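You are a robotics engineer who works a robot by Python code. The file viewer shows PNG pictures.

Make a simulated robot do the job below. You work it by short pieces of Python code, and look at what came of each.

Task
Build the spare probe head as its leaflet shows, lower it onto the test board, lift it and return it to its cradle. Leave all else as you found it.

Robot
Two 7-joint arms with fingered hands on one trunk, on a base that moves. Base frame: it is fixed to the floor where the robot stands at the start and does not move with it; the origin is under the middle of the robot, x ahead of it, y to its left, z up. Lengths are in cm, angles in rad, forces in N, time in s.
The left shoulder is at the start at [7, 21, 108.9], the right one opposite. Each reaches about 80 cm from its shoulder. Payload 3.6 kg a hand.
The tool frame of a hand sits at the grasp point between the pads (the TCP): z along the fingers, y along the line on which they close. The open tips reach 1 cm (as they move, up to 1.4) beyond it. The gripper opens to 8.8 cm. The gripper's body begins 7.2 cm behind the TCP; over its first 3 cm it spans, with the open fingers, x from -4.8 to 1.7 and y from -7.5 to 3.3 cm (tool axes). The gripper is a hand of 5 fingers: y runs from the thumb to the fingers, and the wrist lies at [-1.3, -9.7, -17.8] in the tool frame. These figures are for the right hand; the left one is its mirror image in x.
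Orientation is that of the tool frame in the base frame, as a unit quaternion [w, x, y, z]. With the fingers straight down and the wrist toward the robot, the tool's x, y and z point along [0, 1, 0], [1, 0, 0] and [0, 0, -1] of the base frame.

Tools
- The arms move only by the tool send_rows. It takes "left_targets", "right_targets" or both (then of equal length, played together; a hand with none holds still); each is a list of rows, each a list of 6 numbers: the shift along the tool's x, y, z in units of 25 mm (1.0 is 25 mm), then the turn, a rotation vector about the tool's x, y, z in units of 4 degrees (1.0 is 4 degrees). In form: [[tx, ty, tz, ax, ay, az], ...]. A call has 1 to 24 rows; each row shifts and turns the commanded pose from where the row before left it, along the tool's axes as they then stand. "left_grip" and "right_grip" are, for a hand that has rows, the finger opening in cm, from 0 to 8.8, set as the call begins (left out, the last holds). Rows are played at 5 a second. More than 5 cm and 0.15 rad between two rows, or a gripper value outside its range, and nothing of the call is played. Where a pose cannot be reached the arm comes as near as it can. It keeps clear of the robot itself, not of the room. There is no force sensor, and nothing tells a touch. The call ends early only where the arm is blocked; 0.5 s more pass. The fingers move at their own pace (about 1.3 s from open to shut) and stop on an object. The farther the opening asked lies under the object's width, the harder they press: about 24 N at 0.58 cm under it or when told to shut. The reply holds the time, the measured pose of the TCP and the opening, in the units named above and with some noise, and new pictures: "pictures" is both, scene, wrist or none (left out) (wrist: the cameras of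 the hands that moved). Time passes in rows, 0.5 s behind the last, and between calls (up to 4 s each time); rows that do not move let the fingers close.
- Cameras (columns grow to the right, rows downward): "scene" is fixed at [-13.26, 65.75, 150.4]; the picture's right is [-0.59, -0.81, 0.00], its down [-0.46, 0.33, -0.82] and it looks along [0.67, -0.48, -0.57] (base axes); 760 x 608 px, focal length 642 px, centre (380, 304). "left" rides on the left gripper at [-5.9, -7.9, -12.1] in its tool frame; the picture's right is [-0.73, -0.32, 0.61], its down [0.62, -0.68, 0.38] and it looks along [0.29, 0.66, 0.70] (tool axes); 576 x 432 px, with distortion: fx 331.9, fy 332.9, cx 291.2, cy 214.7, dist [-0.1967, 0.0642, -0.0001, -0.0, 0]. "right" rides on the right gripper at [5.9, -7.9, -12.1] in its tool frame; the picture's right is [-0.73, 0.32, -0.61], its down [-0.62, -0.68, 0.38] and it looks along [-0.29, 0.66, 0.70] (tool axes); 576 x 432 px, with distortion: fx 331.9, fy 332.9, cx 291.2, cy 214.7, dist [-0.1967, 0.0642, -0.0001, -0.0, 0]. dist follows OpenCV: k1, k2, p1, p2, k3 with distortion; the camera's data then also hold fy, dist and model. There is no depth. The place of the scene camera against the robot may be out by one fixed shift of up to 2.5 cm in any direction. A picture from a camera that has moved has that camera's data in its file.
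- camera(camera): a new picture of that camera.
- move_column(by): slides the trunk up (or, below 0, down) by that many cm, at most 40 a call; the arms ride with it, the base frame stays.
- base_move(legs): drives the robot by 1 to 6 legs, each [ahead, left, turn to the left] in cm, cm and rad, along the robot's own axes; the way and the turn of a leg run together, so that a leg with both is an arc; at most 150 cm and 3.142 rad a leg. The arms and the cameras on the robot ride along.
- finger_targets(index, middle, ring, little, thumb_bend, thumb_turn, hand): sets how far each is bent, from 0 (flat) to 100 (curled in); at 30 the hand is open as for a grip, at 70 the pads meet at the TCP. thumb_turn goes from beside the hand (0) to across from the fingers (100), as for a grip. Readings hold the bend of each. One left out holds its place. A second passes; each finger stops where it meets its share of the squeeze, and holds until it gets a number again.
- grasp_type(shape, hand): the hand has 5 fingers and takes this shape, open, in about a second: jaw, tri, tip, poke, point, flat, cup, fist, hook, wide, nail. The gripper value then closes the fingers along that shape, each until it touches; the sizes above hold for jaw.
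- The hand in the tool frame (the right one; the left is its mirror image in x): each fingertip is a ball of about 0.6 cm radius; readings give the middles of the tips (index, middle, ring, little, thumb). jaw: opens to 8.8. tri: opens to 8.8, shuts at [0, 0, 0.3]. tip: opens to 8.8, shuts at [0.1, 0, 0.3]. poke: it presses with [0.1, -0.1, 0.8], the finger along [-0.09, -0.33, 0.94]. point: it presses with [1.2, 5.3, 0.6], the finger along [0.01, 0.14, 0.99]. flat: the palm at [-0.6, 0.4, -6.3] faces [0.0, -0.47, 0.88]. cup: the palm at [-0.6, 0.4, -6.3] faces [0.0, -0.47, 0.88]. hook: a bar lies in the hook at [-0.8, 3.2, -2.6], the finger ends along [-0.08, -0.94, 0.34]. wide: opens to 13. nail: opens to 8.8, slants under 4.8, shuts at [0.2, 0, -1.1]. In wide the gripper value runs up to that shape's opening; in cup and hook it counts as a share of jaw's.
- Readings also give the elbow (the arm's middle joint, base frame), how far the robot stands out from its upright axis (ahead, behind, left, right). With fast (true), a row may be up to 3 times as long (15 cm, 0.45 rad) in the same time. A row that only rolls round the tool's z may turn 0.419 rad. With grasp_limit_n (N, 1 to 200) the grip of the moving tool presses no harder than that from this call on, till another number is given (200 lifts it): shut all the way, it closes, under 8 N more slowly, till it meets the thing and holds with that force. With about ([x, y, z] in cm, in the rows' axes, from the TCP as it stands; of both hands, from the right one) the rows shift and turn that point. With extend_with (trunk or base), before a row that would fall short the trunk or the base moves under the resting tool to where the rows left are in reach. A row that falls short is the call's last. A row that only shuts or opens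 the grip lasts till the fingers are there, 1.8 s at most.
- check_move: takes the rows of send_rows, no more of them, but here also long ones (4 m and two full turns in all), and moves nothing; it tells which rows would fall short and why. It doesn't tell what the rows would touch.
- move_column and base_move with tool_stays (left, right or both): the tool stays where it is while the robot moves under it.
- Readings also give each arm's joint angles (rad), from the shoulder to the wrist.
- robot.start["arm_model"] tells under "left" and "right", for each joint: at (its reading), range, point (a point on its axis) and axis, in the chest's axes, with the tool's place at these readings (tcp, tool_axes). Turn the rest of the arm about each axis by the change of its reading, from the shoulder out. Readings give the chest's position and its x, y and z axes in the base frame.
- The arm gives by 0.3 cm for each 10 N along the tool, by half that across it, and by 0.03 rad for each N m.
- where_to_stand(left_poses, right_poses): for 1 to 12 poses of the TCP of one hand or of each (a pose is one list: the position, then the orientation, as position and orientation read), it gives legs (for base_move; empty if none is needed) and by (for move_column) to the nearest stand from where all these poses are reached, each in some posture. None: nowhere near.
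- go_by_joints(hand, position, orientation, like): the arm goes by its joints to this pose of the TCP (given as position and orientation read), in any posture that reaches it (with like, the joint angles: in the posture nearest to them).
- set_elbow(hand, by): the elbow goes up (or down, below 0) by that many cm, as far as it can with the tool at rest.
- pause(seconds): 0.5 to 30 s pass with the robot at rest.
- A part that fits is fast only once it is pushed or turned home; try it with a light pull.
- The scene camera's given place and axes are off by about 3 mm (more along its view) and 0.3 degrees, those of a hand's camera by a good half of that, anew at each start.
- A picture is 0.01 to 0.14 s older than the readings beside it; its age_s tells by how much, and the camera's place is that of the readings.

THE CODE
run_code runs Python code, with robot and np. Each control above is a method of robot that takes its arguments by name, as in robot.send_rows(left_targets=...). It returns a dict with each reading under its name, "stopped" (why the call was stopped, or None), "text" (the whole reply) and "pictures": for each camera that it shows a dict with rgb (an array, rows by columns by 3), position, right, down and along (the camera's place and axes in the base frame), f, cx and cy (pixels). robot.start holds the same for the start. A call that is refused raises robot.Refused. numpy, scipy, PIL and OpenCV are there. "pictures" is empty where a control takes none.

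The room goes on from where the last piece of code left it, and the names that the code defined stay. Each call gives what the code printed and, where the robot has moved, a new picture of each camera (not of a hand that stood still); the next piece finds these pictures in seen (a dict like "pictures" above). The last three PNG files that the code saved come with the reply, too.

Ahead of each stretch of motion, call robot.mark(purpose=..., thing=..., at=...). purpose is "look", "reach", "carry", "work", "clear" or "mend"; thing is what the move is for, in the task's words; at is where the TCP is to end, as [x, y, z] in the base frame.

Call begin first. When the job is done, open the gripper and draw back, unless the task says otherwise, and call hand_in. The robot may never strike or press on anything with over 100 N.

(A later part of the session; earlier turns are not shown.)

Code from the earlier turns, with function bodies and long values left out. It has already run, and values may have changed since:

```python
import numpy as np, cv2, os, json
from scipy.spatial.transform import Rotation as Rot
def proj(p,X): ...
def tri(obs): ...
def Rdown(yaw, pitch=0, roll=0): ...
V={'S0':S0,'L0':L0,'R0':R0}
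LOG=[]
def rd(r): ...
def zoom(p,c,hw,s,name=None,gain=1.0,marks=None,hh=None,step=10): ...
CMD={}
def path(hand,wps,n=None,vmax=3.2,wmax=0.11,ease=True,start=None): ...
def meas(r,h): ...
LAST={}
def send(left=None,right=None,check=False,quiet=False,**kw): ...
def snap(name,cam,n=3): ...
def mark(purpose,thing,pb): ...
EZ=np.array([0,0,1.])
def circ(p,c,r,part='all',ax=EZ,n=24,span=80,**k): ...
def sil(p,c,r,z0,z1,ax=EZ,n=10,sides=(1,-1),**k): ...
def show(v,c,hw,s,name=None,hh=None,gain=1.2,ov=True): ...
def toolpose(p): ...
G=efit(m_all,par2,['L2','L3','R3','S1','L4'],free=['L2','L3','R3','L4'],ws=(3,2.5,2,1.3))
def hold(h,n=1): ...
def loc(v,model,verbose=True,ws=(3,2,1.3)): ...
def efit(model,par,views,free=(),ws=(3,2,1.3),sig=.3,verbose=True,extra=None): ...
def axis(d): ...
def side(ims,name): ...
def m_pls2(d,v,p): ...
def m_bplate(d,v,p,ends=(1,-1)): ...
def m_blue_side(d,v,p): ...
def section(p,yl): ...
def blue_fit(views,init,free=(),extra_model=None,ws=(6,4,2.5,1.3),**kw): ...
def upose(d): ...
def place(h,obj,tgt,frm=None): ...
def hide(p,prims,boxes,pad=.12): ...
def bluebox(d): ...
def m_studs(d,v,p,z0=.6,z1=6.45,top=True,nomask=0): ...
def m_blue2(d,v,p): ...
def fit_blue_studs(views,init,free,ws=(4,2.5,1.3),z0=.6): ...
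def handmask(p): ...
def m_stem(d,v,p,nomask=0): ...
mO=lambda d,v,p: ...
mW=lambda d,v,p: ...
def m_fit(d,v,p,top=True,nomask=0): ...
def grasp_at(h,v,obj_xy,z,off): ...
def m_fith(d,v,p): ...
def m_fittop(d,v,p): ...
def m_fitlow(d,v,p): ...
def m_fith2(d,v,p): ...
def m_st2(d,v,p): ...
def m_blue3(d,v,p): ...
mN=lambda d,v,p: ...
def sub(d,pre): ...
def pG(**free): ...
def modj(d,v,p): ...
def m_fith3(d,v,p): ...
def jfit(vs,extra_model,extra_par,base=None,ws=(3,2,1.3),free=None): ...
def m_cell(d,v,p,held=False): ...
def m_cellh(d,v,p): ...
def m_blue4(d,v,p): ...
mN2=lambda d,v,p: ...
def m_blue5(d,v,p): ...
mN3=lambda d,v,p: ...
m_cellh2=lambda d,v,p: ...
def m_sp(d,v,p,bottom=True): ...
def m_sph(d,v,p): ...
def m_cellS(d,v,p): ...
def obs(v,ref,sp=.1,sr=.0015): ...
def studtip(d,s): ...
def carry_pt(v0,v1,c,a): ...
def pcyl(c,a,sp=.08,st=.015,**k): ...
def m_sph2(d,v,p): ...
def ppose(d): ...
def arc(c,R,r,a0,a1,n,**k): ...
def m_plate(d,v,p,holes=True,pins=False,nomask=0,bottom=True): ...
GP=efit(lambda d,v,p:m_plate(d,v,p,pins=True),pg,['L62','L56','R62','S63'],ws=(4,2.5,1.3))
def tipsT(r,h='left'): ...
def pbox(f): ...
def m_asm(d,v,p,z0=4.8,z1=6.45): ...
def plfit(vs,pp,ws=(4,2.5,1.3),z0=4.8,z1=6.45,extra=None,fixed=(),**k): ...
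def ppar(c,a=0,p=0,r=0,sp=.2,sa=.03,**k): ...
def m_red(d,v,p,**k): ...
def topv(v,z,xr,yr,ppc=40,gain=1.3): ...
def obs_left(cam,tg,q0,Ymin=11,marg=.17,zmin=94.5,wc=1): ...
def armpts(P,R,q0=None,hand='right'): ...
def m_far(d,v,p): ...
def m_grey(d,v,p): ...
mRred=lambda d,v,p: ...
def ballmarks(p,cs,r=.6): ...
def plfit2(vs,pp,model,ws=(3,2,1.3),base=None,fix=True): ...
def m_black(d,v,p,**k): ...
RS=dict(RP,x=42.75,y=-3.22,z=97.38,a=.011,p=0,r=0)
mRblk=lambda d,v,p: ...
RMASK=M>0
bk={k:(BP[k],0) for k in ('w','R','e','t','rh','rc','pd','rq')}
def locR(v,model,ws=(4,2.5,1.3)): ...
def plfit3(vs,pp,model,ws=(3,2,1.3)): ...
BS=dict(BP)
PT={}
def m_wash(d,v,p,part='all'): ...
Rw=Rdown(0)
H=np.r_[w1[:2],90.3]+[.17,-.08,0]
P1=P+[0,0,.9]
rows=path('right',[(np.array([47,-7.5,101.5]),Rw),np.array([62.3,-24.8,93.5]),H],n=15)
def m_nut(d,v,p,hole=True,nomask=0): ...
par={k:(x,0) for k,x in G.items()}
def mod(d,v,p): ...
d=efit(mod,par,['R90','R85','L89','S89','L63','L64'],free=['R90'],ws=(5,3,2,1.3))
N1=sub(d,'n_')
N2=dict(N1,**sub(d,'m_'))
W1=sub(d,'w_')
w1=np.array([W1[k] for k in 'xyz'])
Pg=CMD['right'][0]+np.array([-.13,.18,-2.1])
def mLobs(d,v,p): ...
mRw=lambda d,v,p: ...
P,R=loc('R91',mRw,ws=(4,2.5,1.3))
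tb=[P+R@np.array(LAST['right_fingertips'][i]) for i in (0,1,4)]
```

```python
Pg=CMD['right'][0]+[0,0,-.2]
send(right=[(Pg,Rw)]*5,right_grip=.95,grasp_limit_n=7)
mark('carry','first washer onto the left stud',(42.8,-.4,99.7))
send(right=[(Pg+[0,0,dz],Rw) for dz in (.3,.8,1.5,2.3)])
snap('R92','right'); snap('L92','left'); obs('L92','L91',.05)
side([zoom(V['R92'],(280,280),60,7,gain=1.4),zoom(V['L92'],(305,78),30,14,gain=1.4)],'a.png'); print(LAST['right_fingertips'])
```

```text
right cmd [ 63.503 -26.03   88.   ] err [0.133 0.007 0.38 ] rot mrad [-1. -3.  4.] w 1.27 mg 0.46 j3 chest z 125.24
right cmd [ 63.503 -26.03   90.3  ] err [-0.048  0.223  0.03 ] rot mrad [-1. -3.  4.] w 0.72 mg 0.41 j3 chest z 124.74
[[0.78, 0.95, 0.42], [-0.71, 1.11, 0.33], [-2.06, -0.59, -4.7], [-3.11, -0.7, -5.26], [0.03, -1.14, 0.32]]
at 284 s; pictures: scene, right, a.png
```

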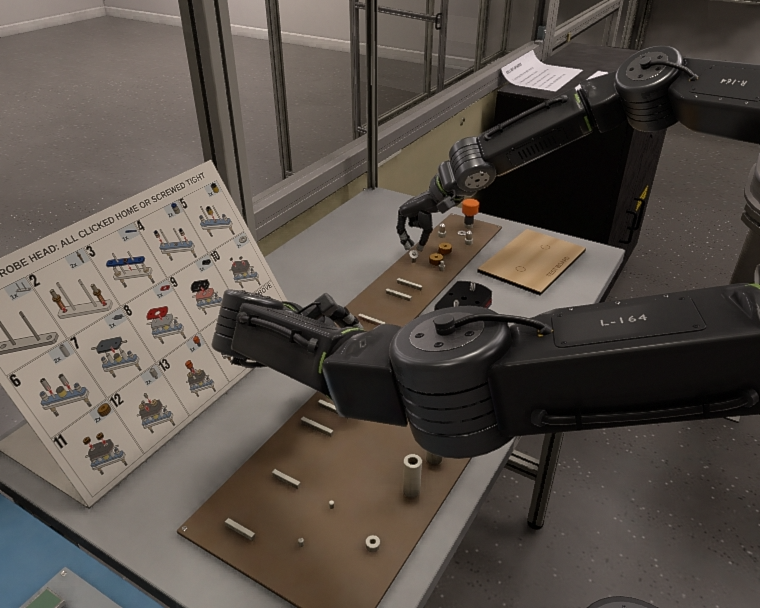

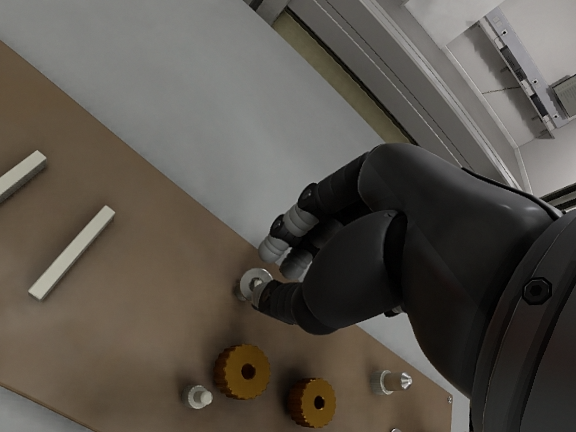

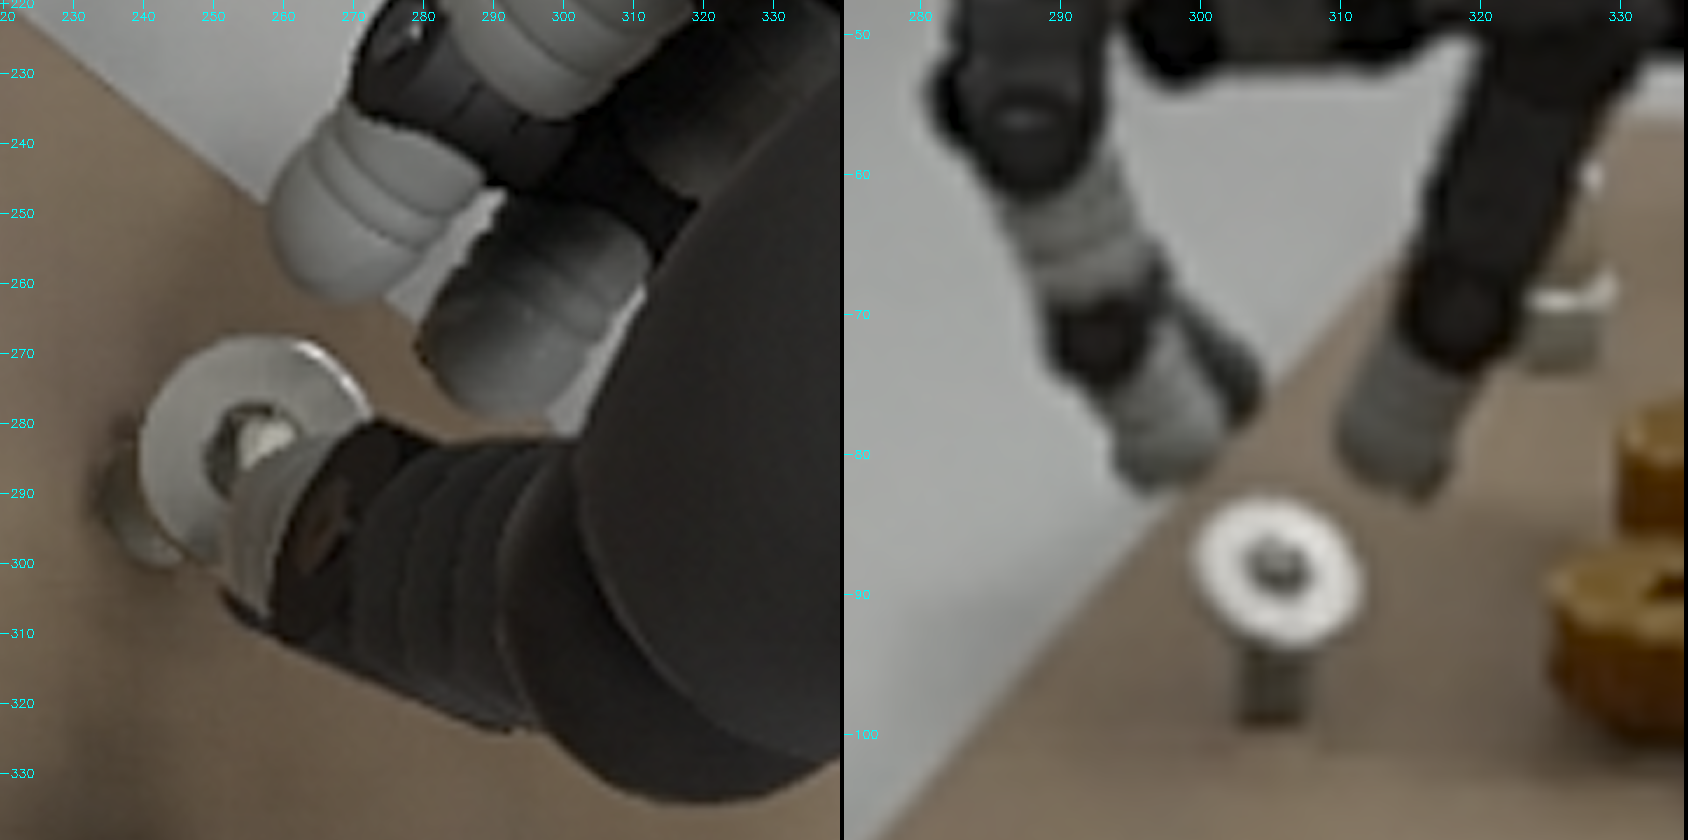

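```python
snap('R93','right',5); snap('L93','left',5); snap('S93','scene',5); obs('L93','L91',.05); loc('L93',mLobs)
mRn=lambda d,v,p:m_far(d,v,p)+m_nut(N1,v,p)+m_nut(N2,v,p)
P,R=loc('R93',mRn)
X,e=tri([(V['R93'],(256,285)),(V['L93'],(305.5,88.3))]); print(X,e)
def m_wash2(d,v,p):
    c=np.array([d['x'],d['y'],d['z']]); a=axis(d); k=dict(nomask=p['cam']!='right')
    return [circ(p,c,d['r'],'back',ax=a,n=14,span=90,**k),circ(p,c-a*d['t'],d['r'],'front',ax=a,n=14,span=80,**k),circ(p,c,d['ri'],'back',ax=a,n=8,span=90,wt=.5,**k)]
M=np.zeros((432,576),np.uint8); cv2.fillPoly(M,[np.array([(248,305),(251,285),(272,277),(310,277),(320,330),(270,330)],np.int32)],1); V['R93']['mask']=M>0
Wt=efit(m_wash2,pcyl(X,np.array([0,.6,1]),.1,.3,r=(.83,.02),t=(.16,.02),ri=(.35,.03)),['R93','L93','S93'],ws=(3,2,1.3))
side([show('R93',X,28,11),show('L93',X,14,22),show('S93',X,14,22)],'a.png')
for k in LOG[-3:]: print(k['right_fingertips'],k['right_bend'],meas(k,'right')[0],k['chest position'])
```

```text
L93 n277 med0.16
   L93 dpose [-0.007  0.007  0.003] [-0.3 -0.  -0.1]
   tool [51.934 10.94  95.556] -cmd [-0.147 -0.246 -0.155] [-4.4  0.1 -4.4]
R93 n108 med0.37
   R93 dpose [-0.023  0.017  0.135] [-0.5  2.1 -1.2]
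   tool [ 63.353 -25.92   90.438] -cmd [-0.15   0.11   0.138] [-1.5  0.7  2.6]
[ 63.375 -25.956  88.409] [array([ 0., -0.]), array([0., 0.])]
R93 n23 med0.20 | L93 n36 med0.07 | S93 n36 med0.20
  x=63.331(10) y=-25.885(15) z=88.518(16) tx=-0.528(34) ty=0.434(28) r=0.840(12) t=0.154(19) ri=0.363(13)
[[0.69, 1.79, 0.37], [-0.69, 1.79, 0.27], [-2.07, -0.62, -4.71], [-2.97, -0.67, -5.17], [-0.05, -1.9, 0.29]] [59.0, 59.0, 95.0, 96.0, 59.0, 100.0] [ 63.418 -25.922  88.31 ] [-4.31, -3.93, 125.21]
[[0.74, 0.99, 0.31], [-0.66, 1.07, 0.21], [-2.09, -0.59, -5.29], [-2.99, -0.7, -5.7], [0.0, -0.83, 0.06]] [67.0, 66.0, 100.0, 100.0, 65.0, 100.0] [ 63.636 -26.023  88.38 ] [-4.25, -3.9, 125.24]
[[0.78, 0.95, 0.42], [-0.71, 1.11, 0.33], [-2.06, -0.59, -4.7], [-3.11, -0.7, -5.26], [0.03, -1.14, 0.32]] [65.0, 66.0, 96.0, 97.0, 67.0, 100.0] [ 63.455 -25.807  90.33 ] [-4.18, -3.9, 124.74]
at 284 s; pictures: a.png
```

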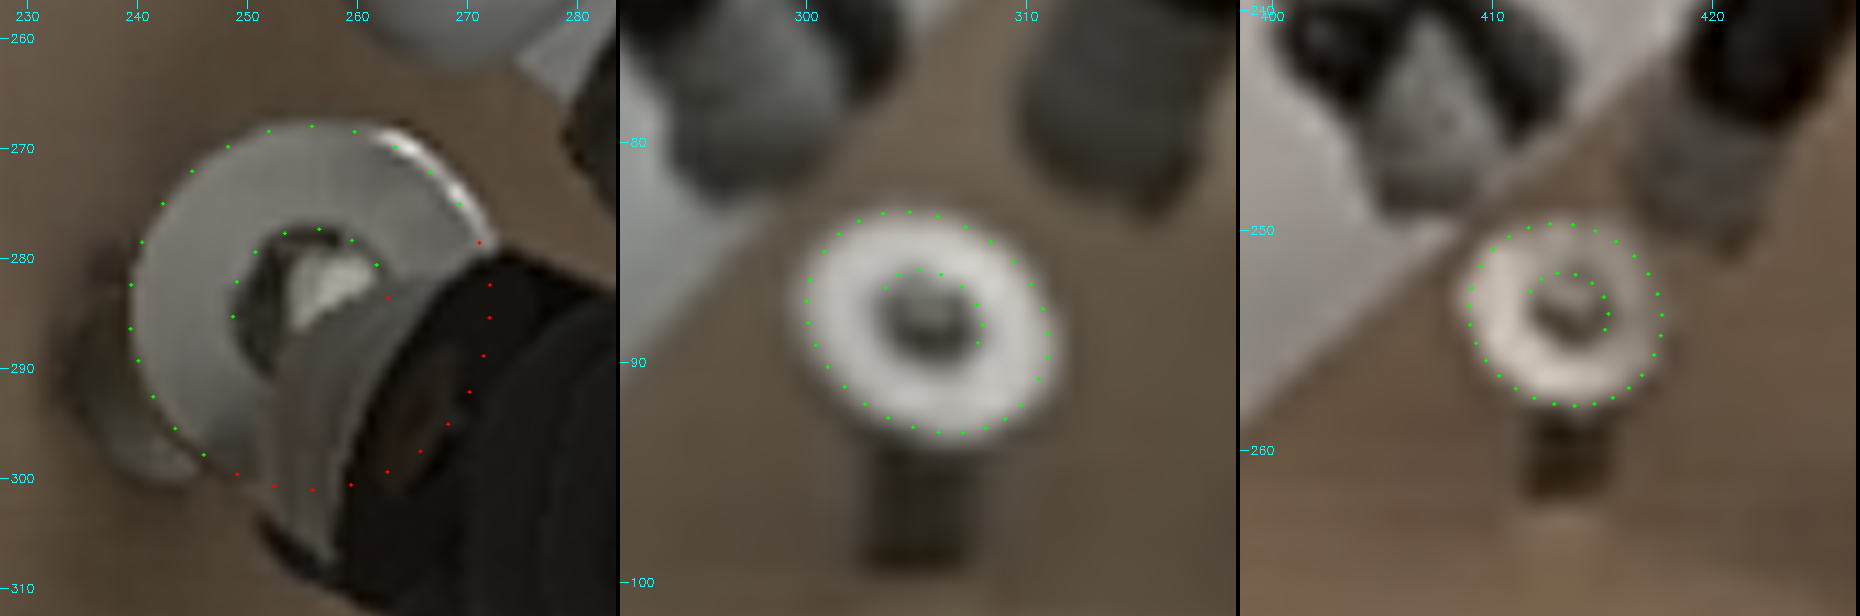

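```python
ks=[k for k in V if 'rd' in V[k] and V[k]['rd']['left_shape']=='nail']; print([(k,V[k]['rd']['left_gripper_width'],meas(V[k]['rd'],'left')[0].round(1).tolist()) for k in ks])
rs=[k for k in ks if k[0]=='R']
ims=[]
for k in rs[-3:]:
    Pm,Rm=meas(V[k]['rd'],'left'); ims.append(show(k,Pm+[0,0,2.5],70,4.5,gain=1.7,ov=False))
side(ims,'a.png')
ls=[k for k in ks if k[0]=='L']
side([zoom(V[k],(285,255),75,5,gain=1.6) for k in (ls[0],ls[-1])],'b.png')
```

```text
[('L29', 3.62, [42.8, 14.8, 89.4]), ('R29', 3.62, [42.8, 14.8, 89.4]), ('L30', 3.36, [42.8, 14.9, 86.6]), ('R30', 3.36, [42.8, 14.9, 86.6]), ('L31', 3.44, [42.9, 14.9, 86.2]), ('R31', 3.44, [42.9, 14.9, 86.2]), ('L32', 2.41, [42.7, 14.9, 86.2]), ('R32', 2.41, [42.7, 14.9, 86.2]), ('L33', 2.13, [42.7, 14.8, 87.7]), ('R33', 2.13, [42.7, 14.8, 87.7]), ('L34', 2.0, [42.9, 14.9, 89.1]), ('R34', 2.0, [42.9, 14.9, 89.1]), ('L35', 1.96, [43.1, -4.6, 100.1]), ('R35', 1.96, [43.1, -4.6, 100.1]), ('L36', 1.96, [43.0, -4.7, 99.7]), ('R36', 1.96, [43.0, -4.7, 99.7]), ('L37', 1.96, [43.1, -4.8, 97.4]), ('R37', 1.96, [43.1, -4.8, 97.4]), ('L38', 1.94, [43.1, -4.6, 93.3]), ('R38', 1.94, [43.1, -4.6, 93.3]), ('L39', 3.49, [40.0, 2.9, 103.6]), ('R39', 3.49, [40.0, 2.9, 103.6])]
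at 284 s; pictures: a.png, b.png
```

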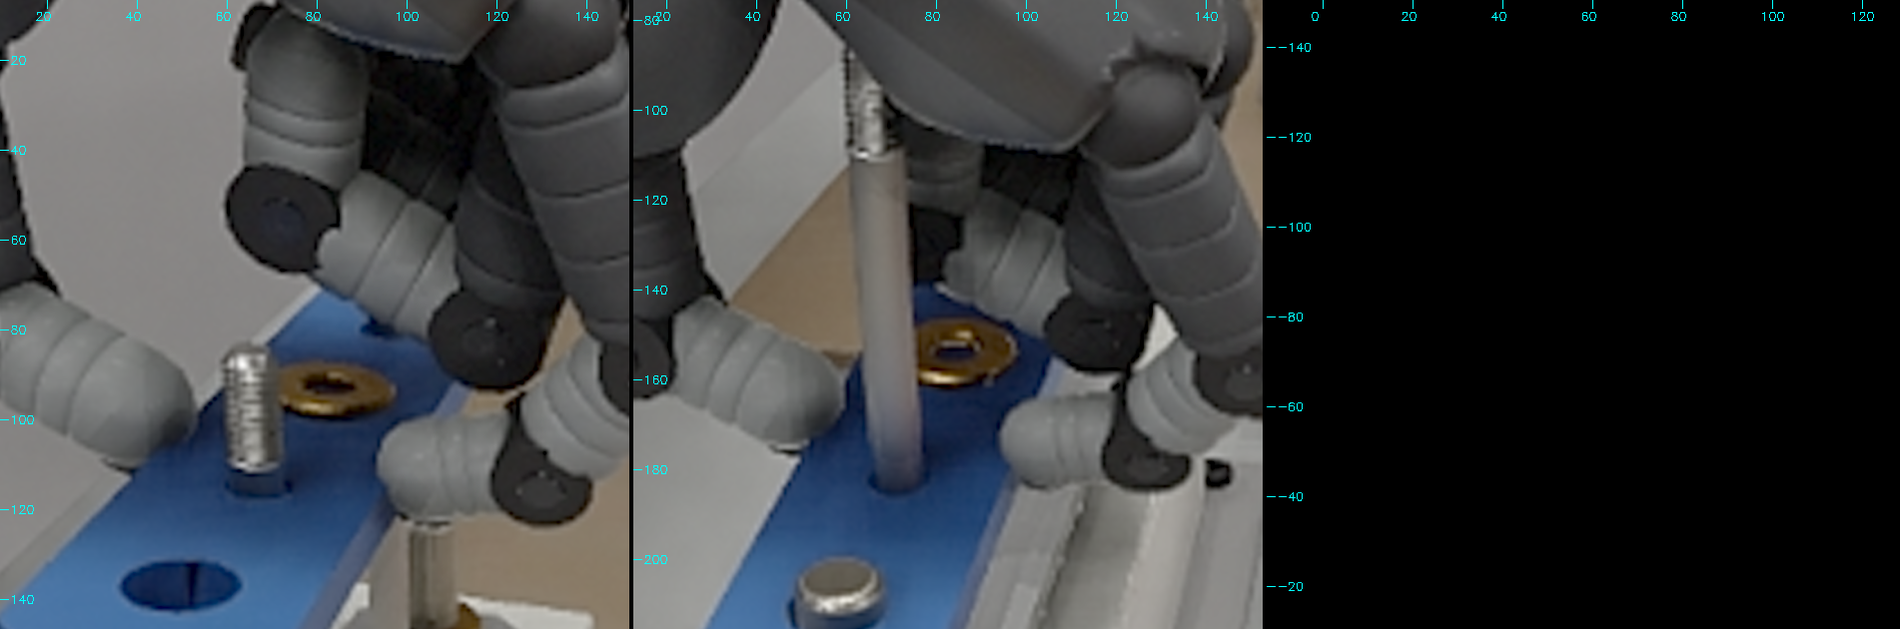

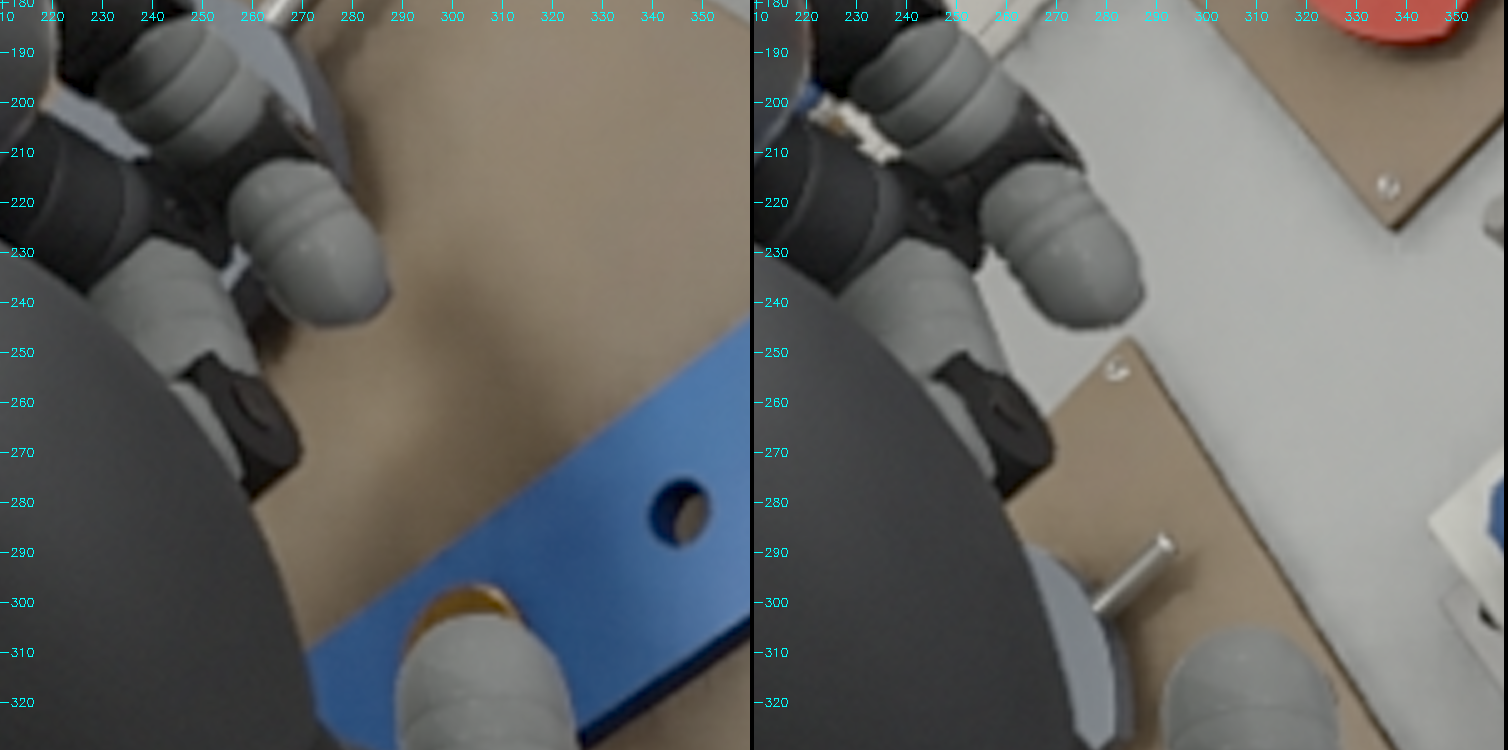

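```python
n_=axis(Wt); wc=np.array([Wt[k] for k in 'xyz'])-n_*.08
yv=np.cross(n_,EZ); yv/=np.linalg.norm(yv); yv*=np.sign(yv[0]); zv=-n_; Rn=np.c_[np.cross(yv,zv),yv,zv]; print(Rn.T, np.degrees(Rot.from_matrix(Rn@Rw.T).magnitude()))
Pn=wc-Rn@[.18,0,-.85]+[.12,-.05,-.1]
H=Pn+n_*1.6
rows=path('right',[(H+[0.3,-.3,.8],Rot.from_rotvec(Rot.from_matrix(Rn@Rw.T).as_rotvec()*.75).as_matrix()@Rw),(H,Rn)],n=12)
print(np.array([r[0] for r in rows])); send(right=rows+[(Pn,Rn)],check=True)
```

```text
[[-0.638  0.524 -0.565]
 [ 0.635  0.772 -0.   ]
 [ 0.436 -0.359 -0.825]] 60.502341952798965
[[ 63.516 -26.041  90.298]
 [ 63.531 -26.053  90.289]
 [ 63.545 -26.066  90.268]
 [ 63.557 -26.076  90.232]
 [ 63.566 -26.083  90.177]
 [ 63.571 -26.087  90.105]
 [ 63.573 -26.089  90.017]
 [ 63.573 -26.089  89.918]
 [ 63.553 -26.069  89.781]
 [ 63.457 -25.973  89.525]
 [ 63.35  -25.866  89.263]
 [ 63.273 -25.789  89.072]]
every row is in reach
right fingertips at the last pose, as now bent (base frame): [[69.0, 1.4, 87.1], [70.2, 1.1, 87.9], [68.0, 0.0, 92.9], [68.5, -0.2, 94.0], [68.9, -0.8, 87.6]]
at 284 s; pictures: scene
```

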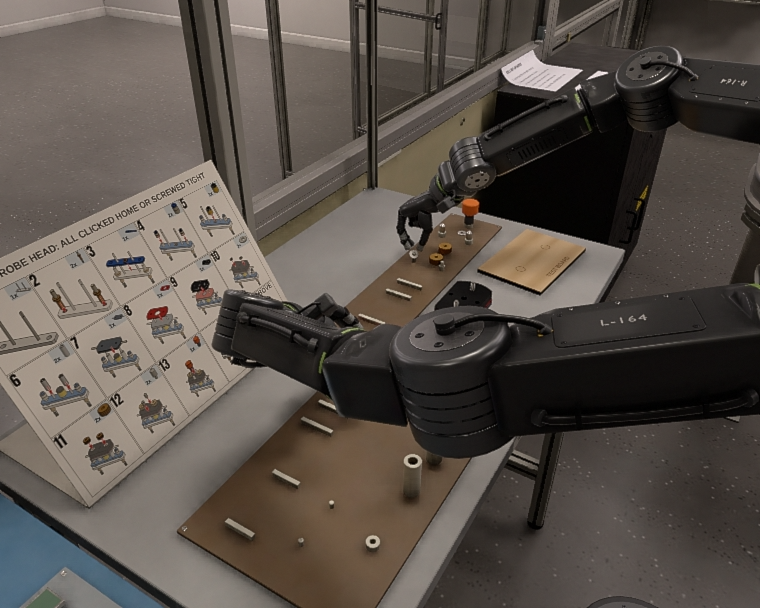

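```python
mark('mend','first washer, hooked on its peg',Pn)
r=robot.grasp_type(shape='nail',hand='right'); LAST.update(rd(r)); print(r['right_fingertips'])
send(right=rows,right_grip=2.7)
snap('R94','right'); snap('L94','left'); snap('S94','scene'); obs('L94','L93',.05); loc('L94',mLobs,False)
mRw=lambda d,v,p:m_far(d,v,p)+m_nut(N1,v,p)+m_nut(N2,v,p)+m_wash2(Wt,v,p)
P,R=loc('R94',mRw,ws=(5,3,2,1.3)); print((wc-P)@R,n_@R,LAST['right_fingertips'])
tb=[P+R@np.array(LAST['right_fingertips'][i]) for i in (0,4)]
side([zoom(V['R94'],(280,280),70,6,gain=1.4,marks=ballmarks(V['R94'],tb)+[V['R94']['last'][0]]),zoom(V['L94'],(310,80),35,12,gain=1.4,marks=ballmarks(V['L94'],tb))],'a.png')
```

```text
[[0.09, 4.86, 0.36], [-0.82, -0.24, -3.82], [-2.06, -0.59, -4.7], [-3.09, -0.68, -5.19], [0.05, -4.89, 0.14]]
right cmd [ 63.273 -25.789  89.072] err [-0.087  0.04   0.038] rot mrad [ 1. -3.  0.] w 2.76 mg 0.44 j3 chest z 125.03
R94 n98 med0.35
   R94 dpose [-0.128  0.106  0.163] [ 2.2 -0.2  0.9]
   tool [ 62.948 -25.686  89.328] -cmd [-0.325  0.103  0.256] [3.1 0.4 3.4]
[0.107 0.085 0.988] [ 0.002  0.004 -1.   ] [[0.18, 2.01, -1.09], [-0.72, -0.36, -3.92], [-2.09, -0.54, -4.56], [-3.01, -0.67, -5.2], [0.06, -2.04, -1.17]]
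at 288 s; pictures: scene, right, a.png
```

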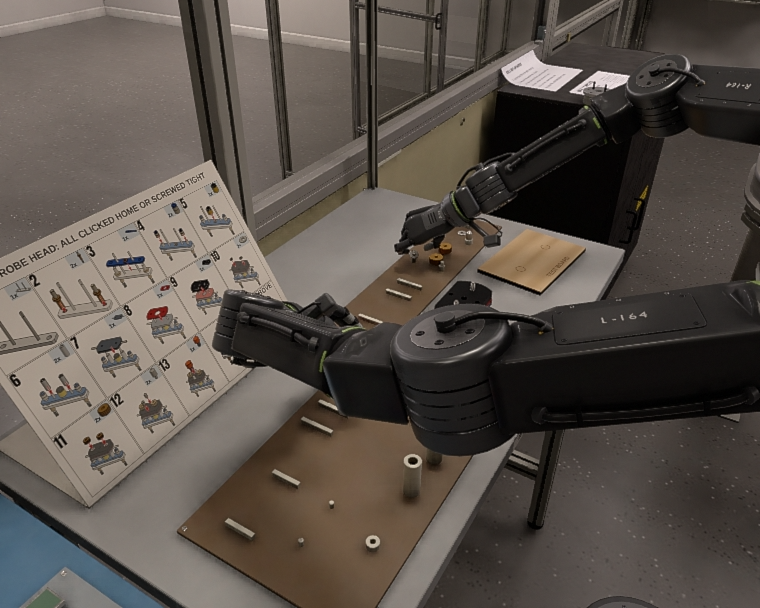

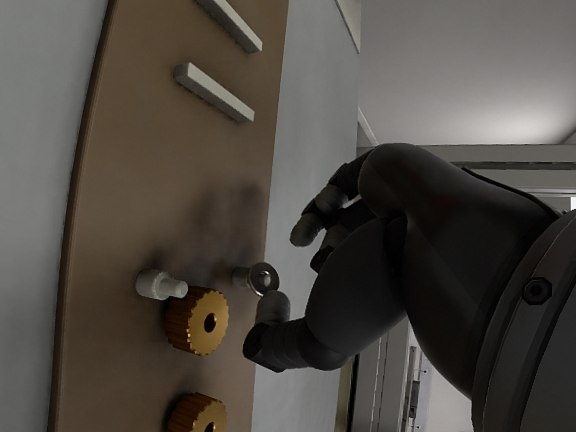

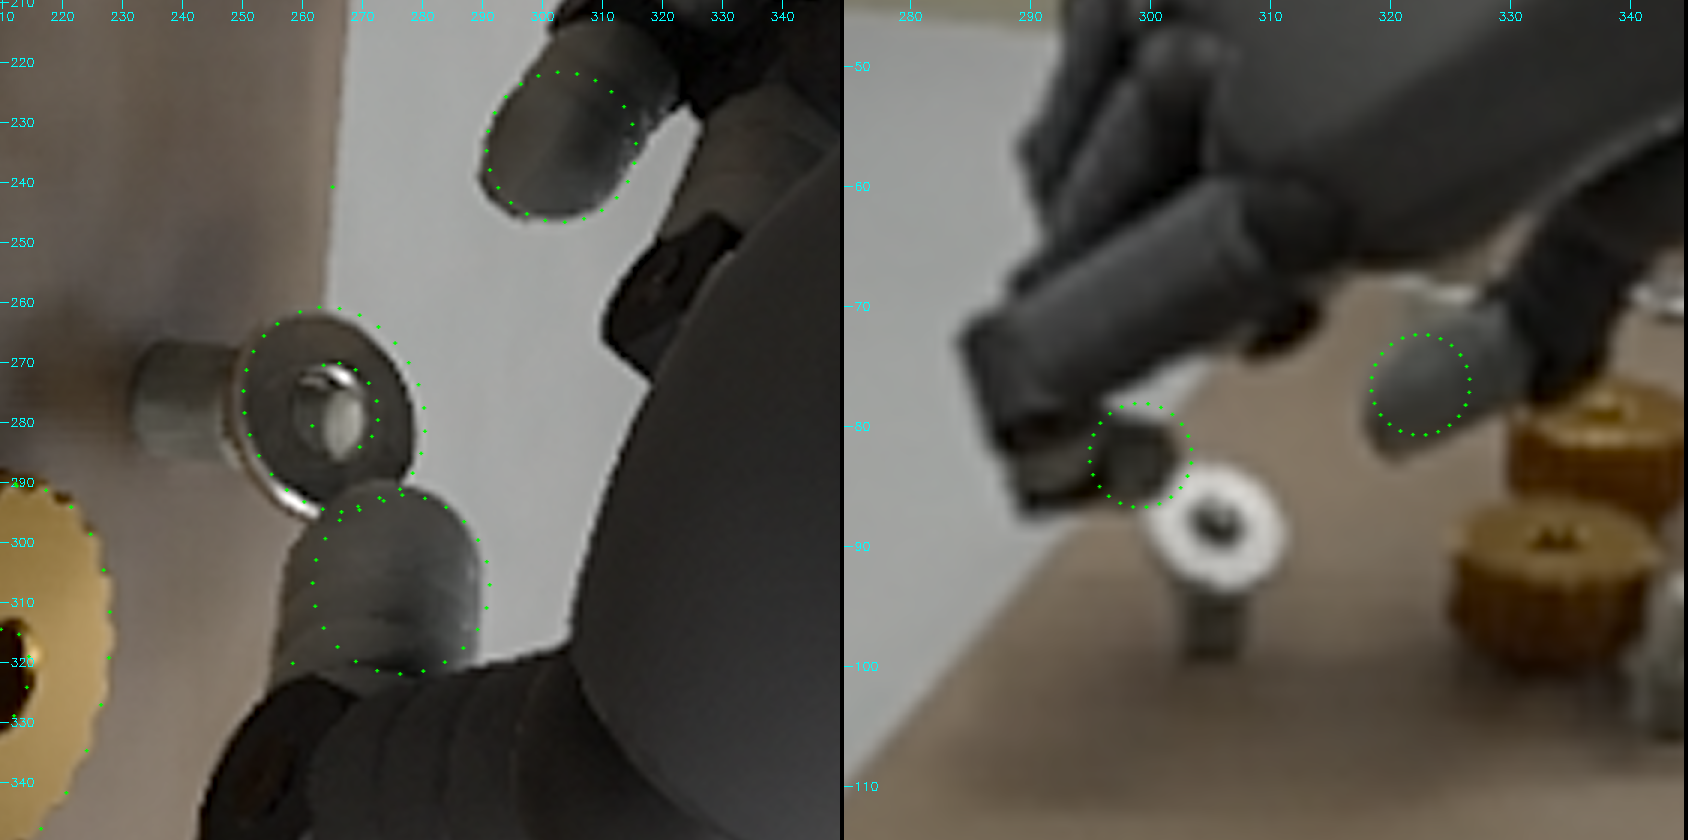

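```python
def polymask(*ps):
    M=np.zeros((432,576),np.uint8)
    for q in ps: cv2.fillPoly(M,[np.array(q,np.int32)],1)
    return M>0
V['R94']['mask']=polymask([(252,330),(258,295),(275,287),(292,297),(300,330)])|RMASK&polymask([(240,322),(576,322),(576,432),(240,432)])
par={k:(x,0) for k,x in G.items()}; par.update({'w_'+k:v for k,v in pcyl(wc+n_*.08,n_,.1,.1,r=(.835,.01),t=(.16,.01),ri=(.35,.02)).items()})
d=efit(lambda d,v,p:m_wash2(sub(d,'w_'),v,p)+(mRn(d,v,p) if v=='R94' else []),par,['R93','R94','L93','S93'],free=['R94'],ws=(3,2,1.3))
Wt=sub(d,'w_'); n_=axis(Wt); wc=np.array([Wt[k] for k in 'xyz'])-n_*.08
P,R=toolpose(V['R94']); o=(wc-P)@R; print(o,n_@R)
Pn=CMD['right'][0]+Rn@(o-[.15,0,-.9])
send(right=path('right',[Pn],n=4),right_grip=2.3)
snap('R95','right'); snap('L95','left'); snap('S95','scene'); obs('L95','L94',.05); loc('L95',mLobs,False)
P,R=loc('R95',mRw,ws=(4,2.5,1.3)); print((wc-P)@R,n_@R,LAST['right_fingertips'])
tb=[P+R@np.array(LAST['right_fingertips'][i]) for i in (0,4)]
side([zoom(V['R95'],(285,270),60,7,gain=1.5,marks=ballmarks(V['R95'],tb)+[V['R95']['last'][0]]),zoom(V['L95'],(308,85),30,14,gain=1.4,marks=ballmarks(V['L95'],tb))],'a.png')
```

```text
R93 n23 med0.21 | R94 n101 med0.32 | L93 n36 med0.08 | S93 n36 med0.27
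  w_x=63.356(8) w_y=-25.906(8) w_z=88.476(10) w_tx=-0.427(19) w_ty=0.493(20) w_r=0.835(4) w_t=0.152(10) w_ri=0.363(10)
   R94 dpose [-0.156  0.111  0.164] [ 2.2 -1.2  1.2]
[0.098 0.083 1.066] [-0.027  0.096 -0.995]
right cmd [ 64.216 -26.457  87.479] err [-0.     0.084  0.041] rot mrad [ 2. -1.  2.] w 2.27 mg 0.40 j3 chest z 125.03
R95 n98 med0.32
   R95 dpose [-0.26  -0.014  0.253] [-0.3  0.5  1.5]
   tool [ 64.002 -26.304  87.85 ] -cmd [-0.215  0.154  0.372] [2.8 1.6 2.8]
[ 0.273 -0.108 -0.86 ] [-0.026  0.094 -0.995] [[0.19, 1.8, -0.92], [-0.7, -0.33, -3.92], [-2.09, -0.54, -4.56], [-3.05, -0.69, -5.23], [0.08, -1.82, -1.08]]
at 289 s; pictures: scene, right, a.png
```

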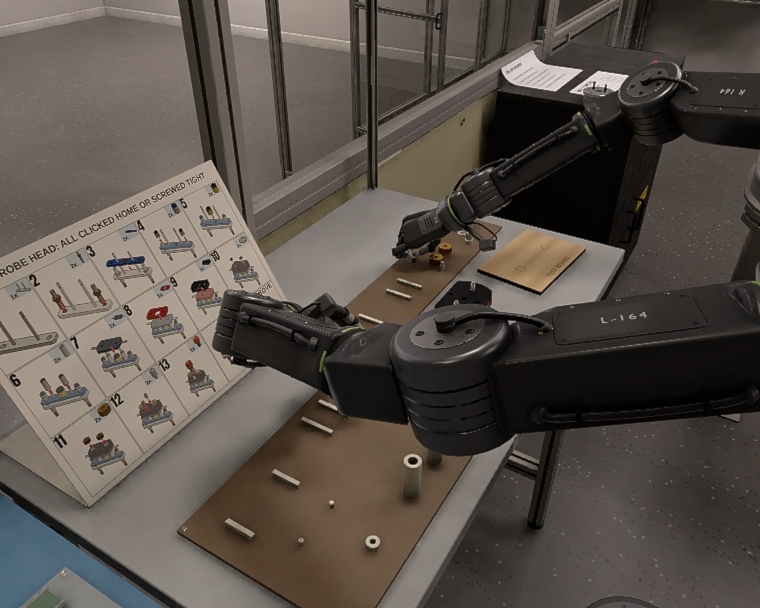

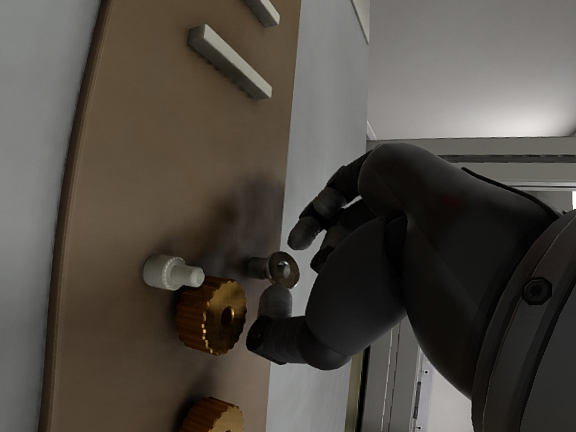

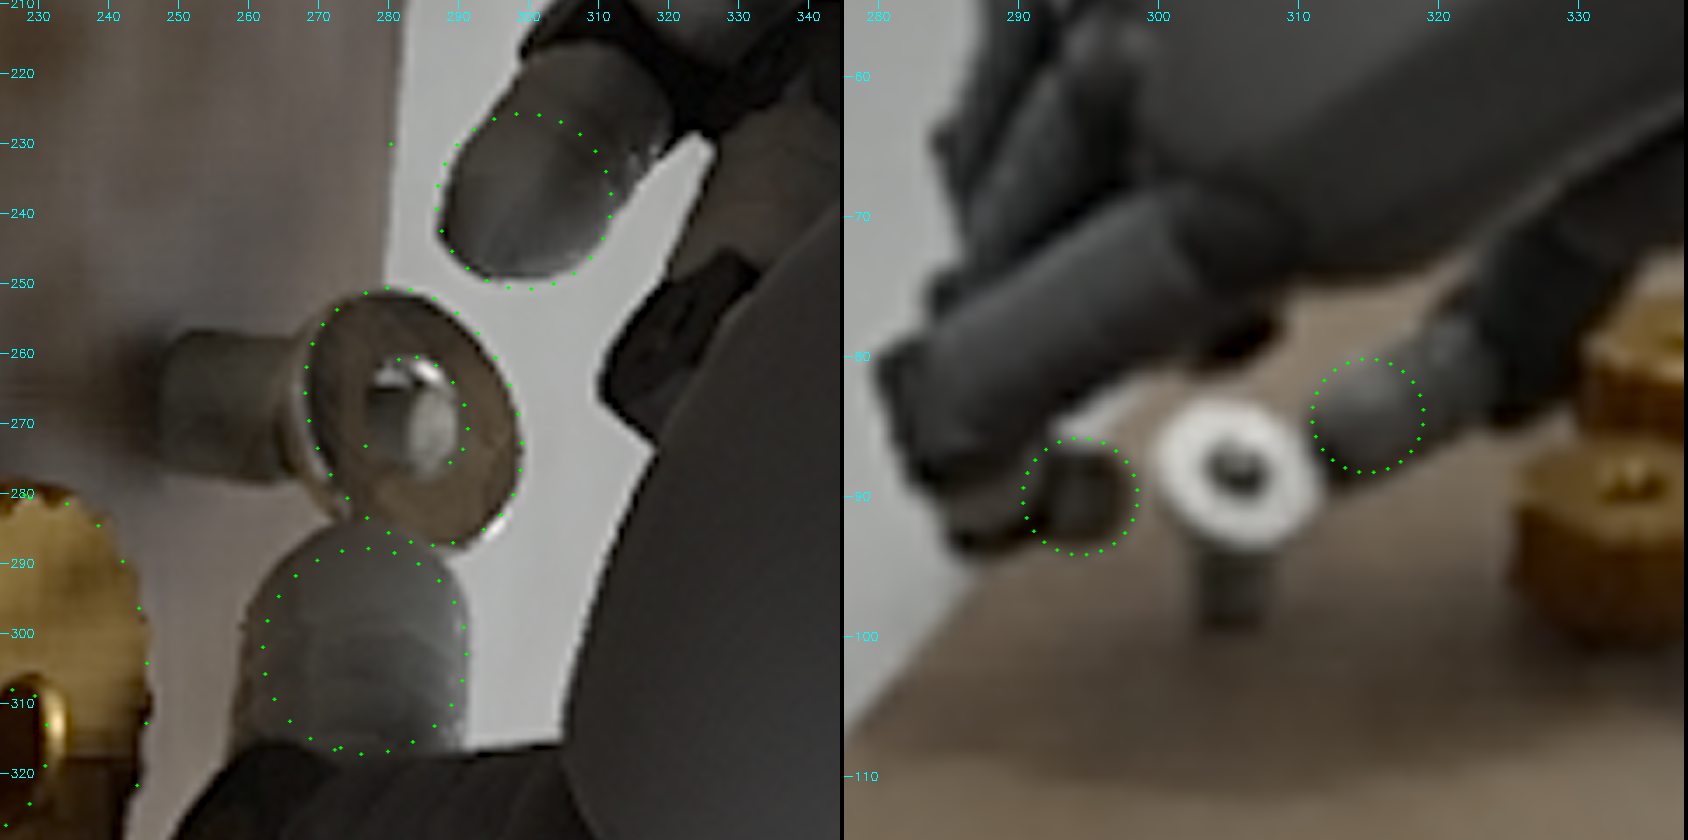

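```python
Pn=CMD['right'][0]+Rn@[.14,-.1,.04]
send(right=[(Pn,Rn)],quiet=True)
send(right=hold('right',4),right_grip=0.8,grasp_limit_n=5)
snap('R96','right'); snap('L96','left'); obs('L96','L95',.05); loc('L96',mLobs,False)
P,R=loc('R96',mRn,ws=(4,2.5,1.3)); print((wc-P)@R,LAST['right_fingertips'])
tb=[P+R@np.array(LAST['right_fingertips'][i]) for i in (0,4)]
mk=lambda v:[proj(V[v],np.vstack([q['P'] for q in m_wash2(Wt,v,V[v])]))]
side([zoom(V['R96'],(285,270),60,7,gain=1.5,marks=mk('R96')),zoom(V['L96'],(308,85),30,14,gain=1.4,marks=mk('L96'))],'a.png')
```

```text
right cmd [ 64.081 -26.475  87.367] err [-0.01   0.249  0.153] rot mrad [ 1. -3.  0.] w 1.07 mg 0.41 j3 chest z 125.03
R96 n76 med0.37
   R96 dpose [-0.009  0.009  0.081] [-1.3  2.7 -2.8]
   tool [ 63.985 -26.36   87.666] -cmd [-0.096  0.116  0.3  ] [ 1.2  0.5 -0.1]
[ 0.186 -0.056 -1.025] [[0.2, 0.97, -1.03], [-0.71, -0.32, -4.43], [-2.13, -0.58, -5.18], [-3.07, -0.57, -5.55], [0.23, -1.58, -1.07]]
at 291 s; pictures: scene, right, a.png
```

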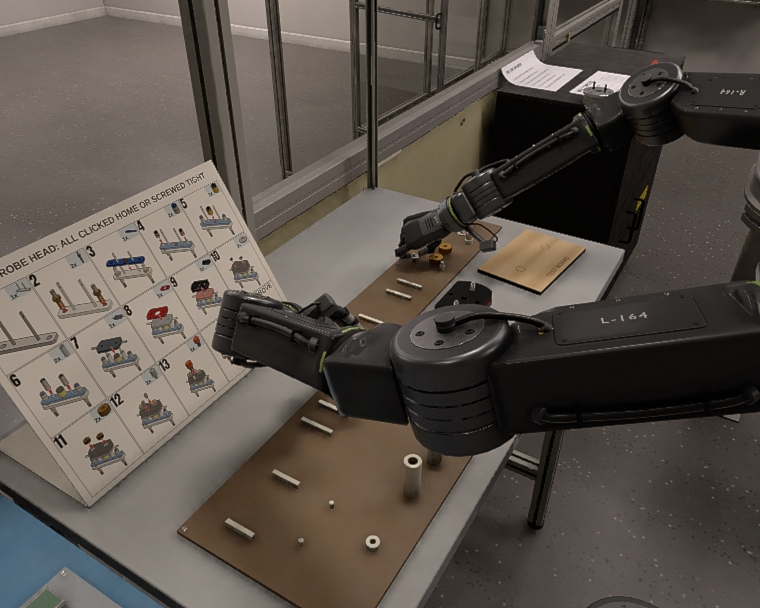

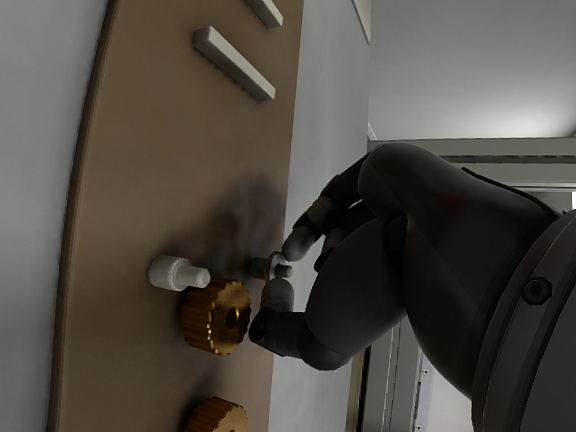

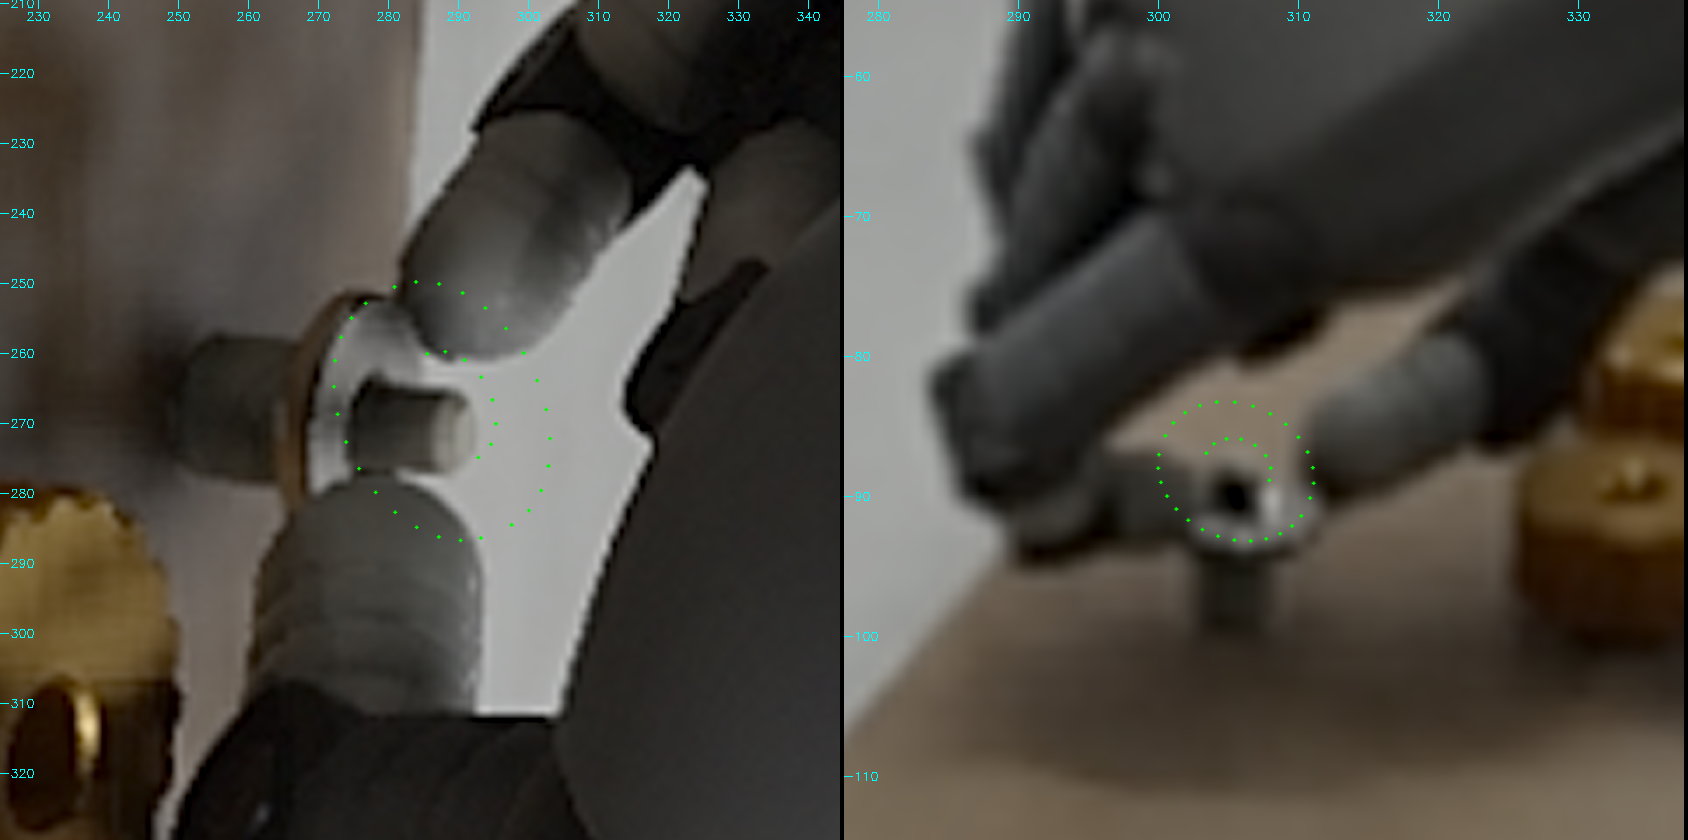

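```python
P,R=CMD['right']
H=np.array([63.52,-26.07,89.9])
mark('mend','first washer',H-[0,0,1.9])
P1=P+[0,0,.5]
rows=[(P,R),(P1,R)]+path('right',[(P1+[-.2,.15,1.2],Rot.from_rotvec(Rot.from_matrix(Rw@R.T).as_rotvec()*.25).as_matrix()@R),(H,Rw)],start=(P1,R),n=11)
send(right=rows,right_grip=2.7)
r=robot.grasp_type(shape='tri',hand='right'); LAST.update(rd(r))
snap('R97','right'); snap('L97','left'); snap('S97','scene'); obs('L97','L95',.05); loc('L97',mLobs,False)
V['R97']['mask']=handmask(V['R97'])
par={k:(x,0) for k,x in G.items()}; par.update({'w_'+k:v for k,v in pcyl(w1,EZ,.1,.05,r=(.835,.005),t=(.155,.01)).items()})
d=efit(lambda d,v,p:m_wash(sub(d,'w_'),v,p)+(mRn(d,v,p) if v=='R97' else []),par,['R97','L97','S97'],free=['R97'],ws=(4,2.5,1.3))
W1=sub(d,'w_'); w1=np.array([W1[k] for k in 'xyz']); P,R=toolpose(V['R97']); print(P-CMD['right'][0],(w1-P)@R)
side([show('R97',w1,40,10,gain=1.4),show('L97',w1,20,20,gain=1.4)],'a.png')
```

```text
right cmd [ 63.52 -26.07  89.9 ] err [0.024 0.009 0.1  ] rot mrad [1. 3. 1.] w 2.73 mg 0.56 j3 chest z 124.9
R97 n91 med0.24 | L97 n20 med0.10 | S97 n20 med0.22
  w_x=63.354(13) w_y=-26.101(19) w_z=87.981(20) w_tx=0.008(19) w_ty=-0.012(19) w_r=0.836(4) w_t=0.154(10)
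   R97 dpose [-0.043 -0.084  0.049] [-1.2  1.  -1.6]
[-0.18   0.042  0.137] [-0.075  0.02   2.056]
at 297 s; pictures: scene, right, a.png
```

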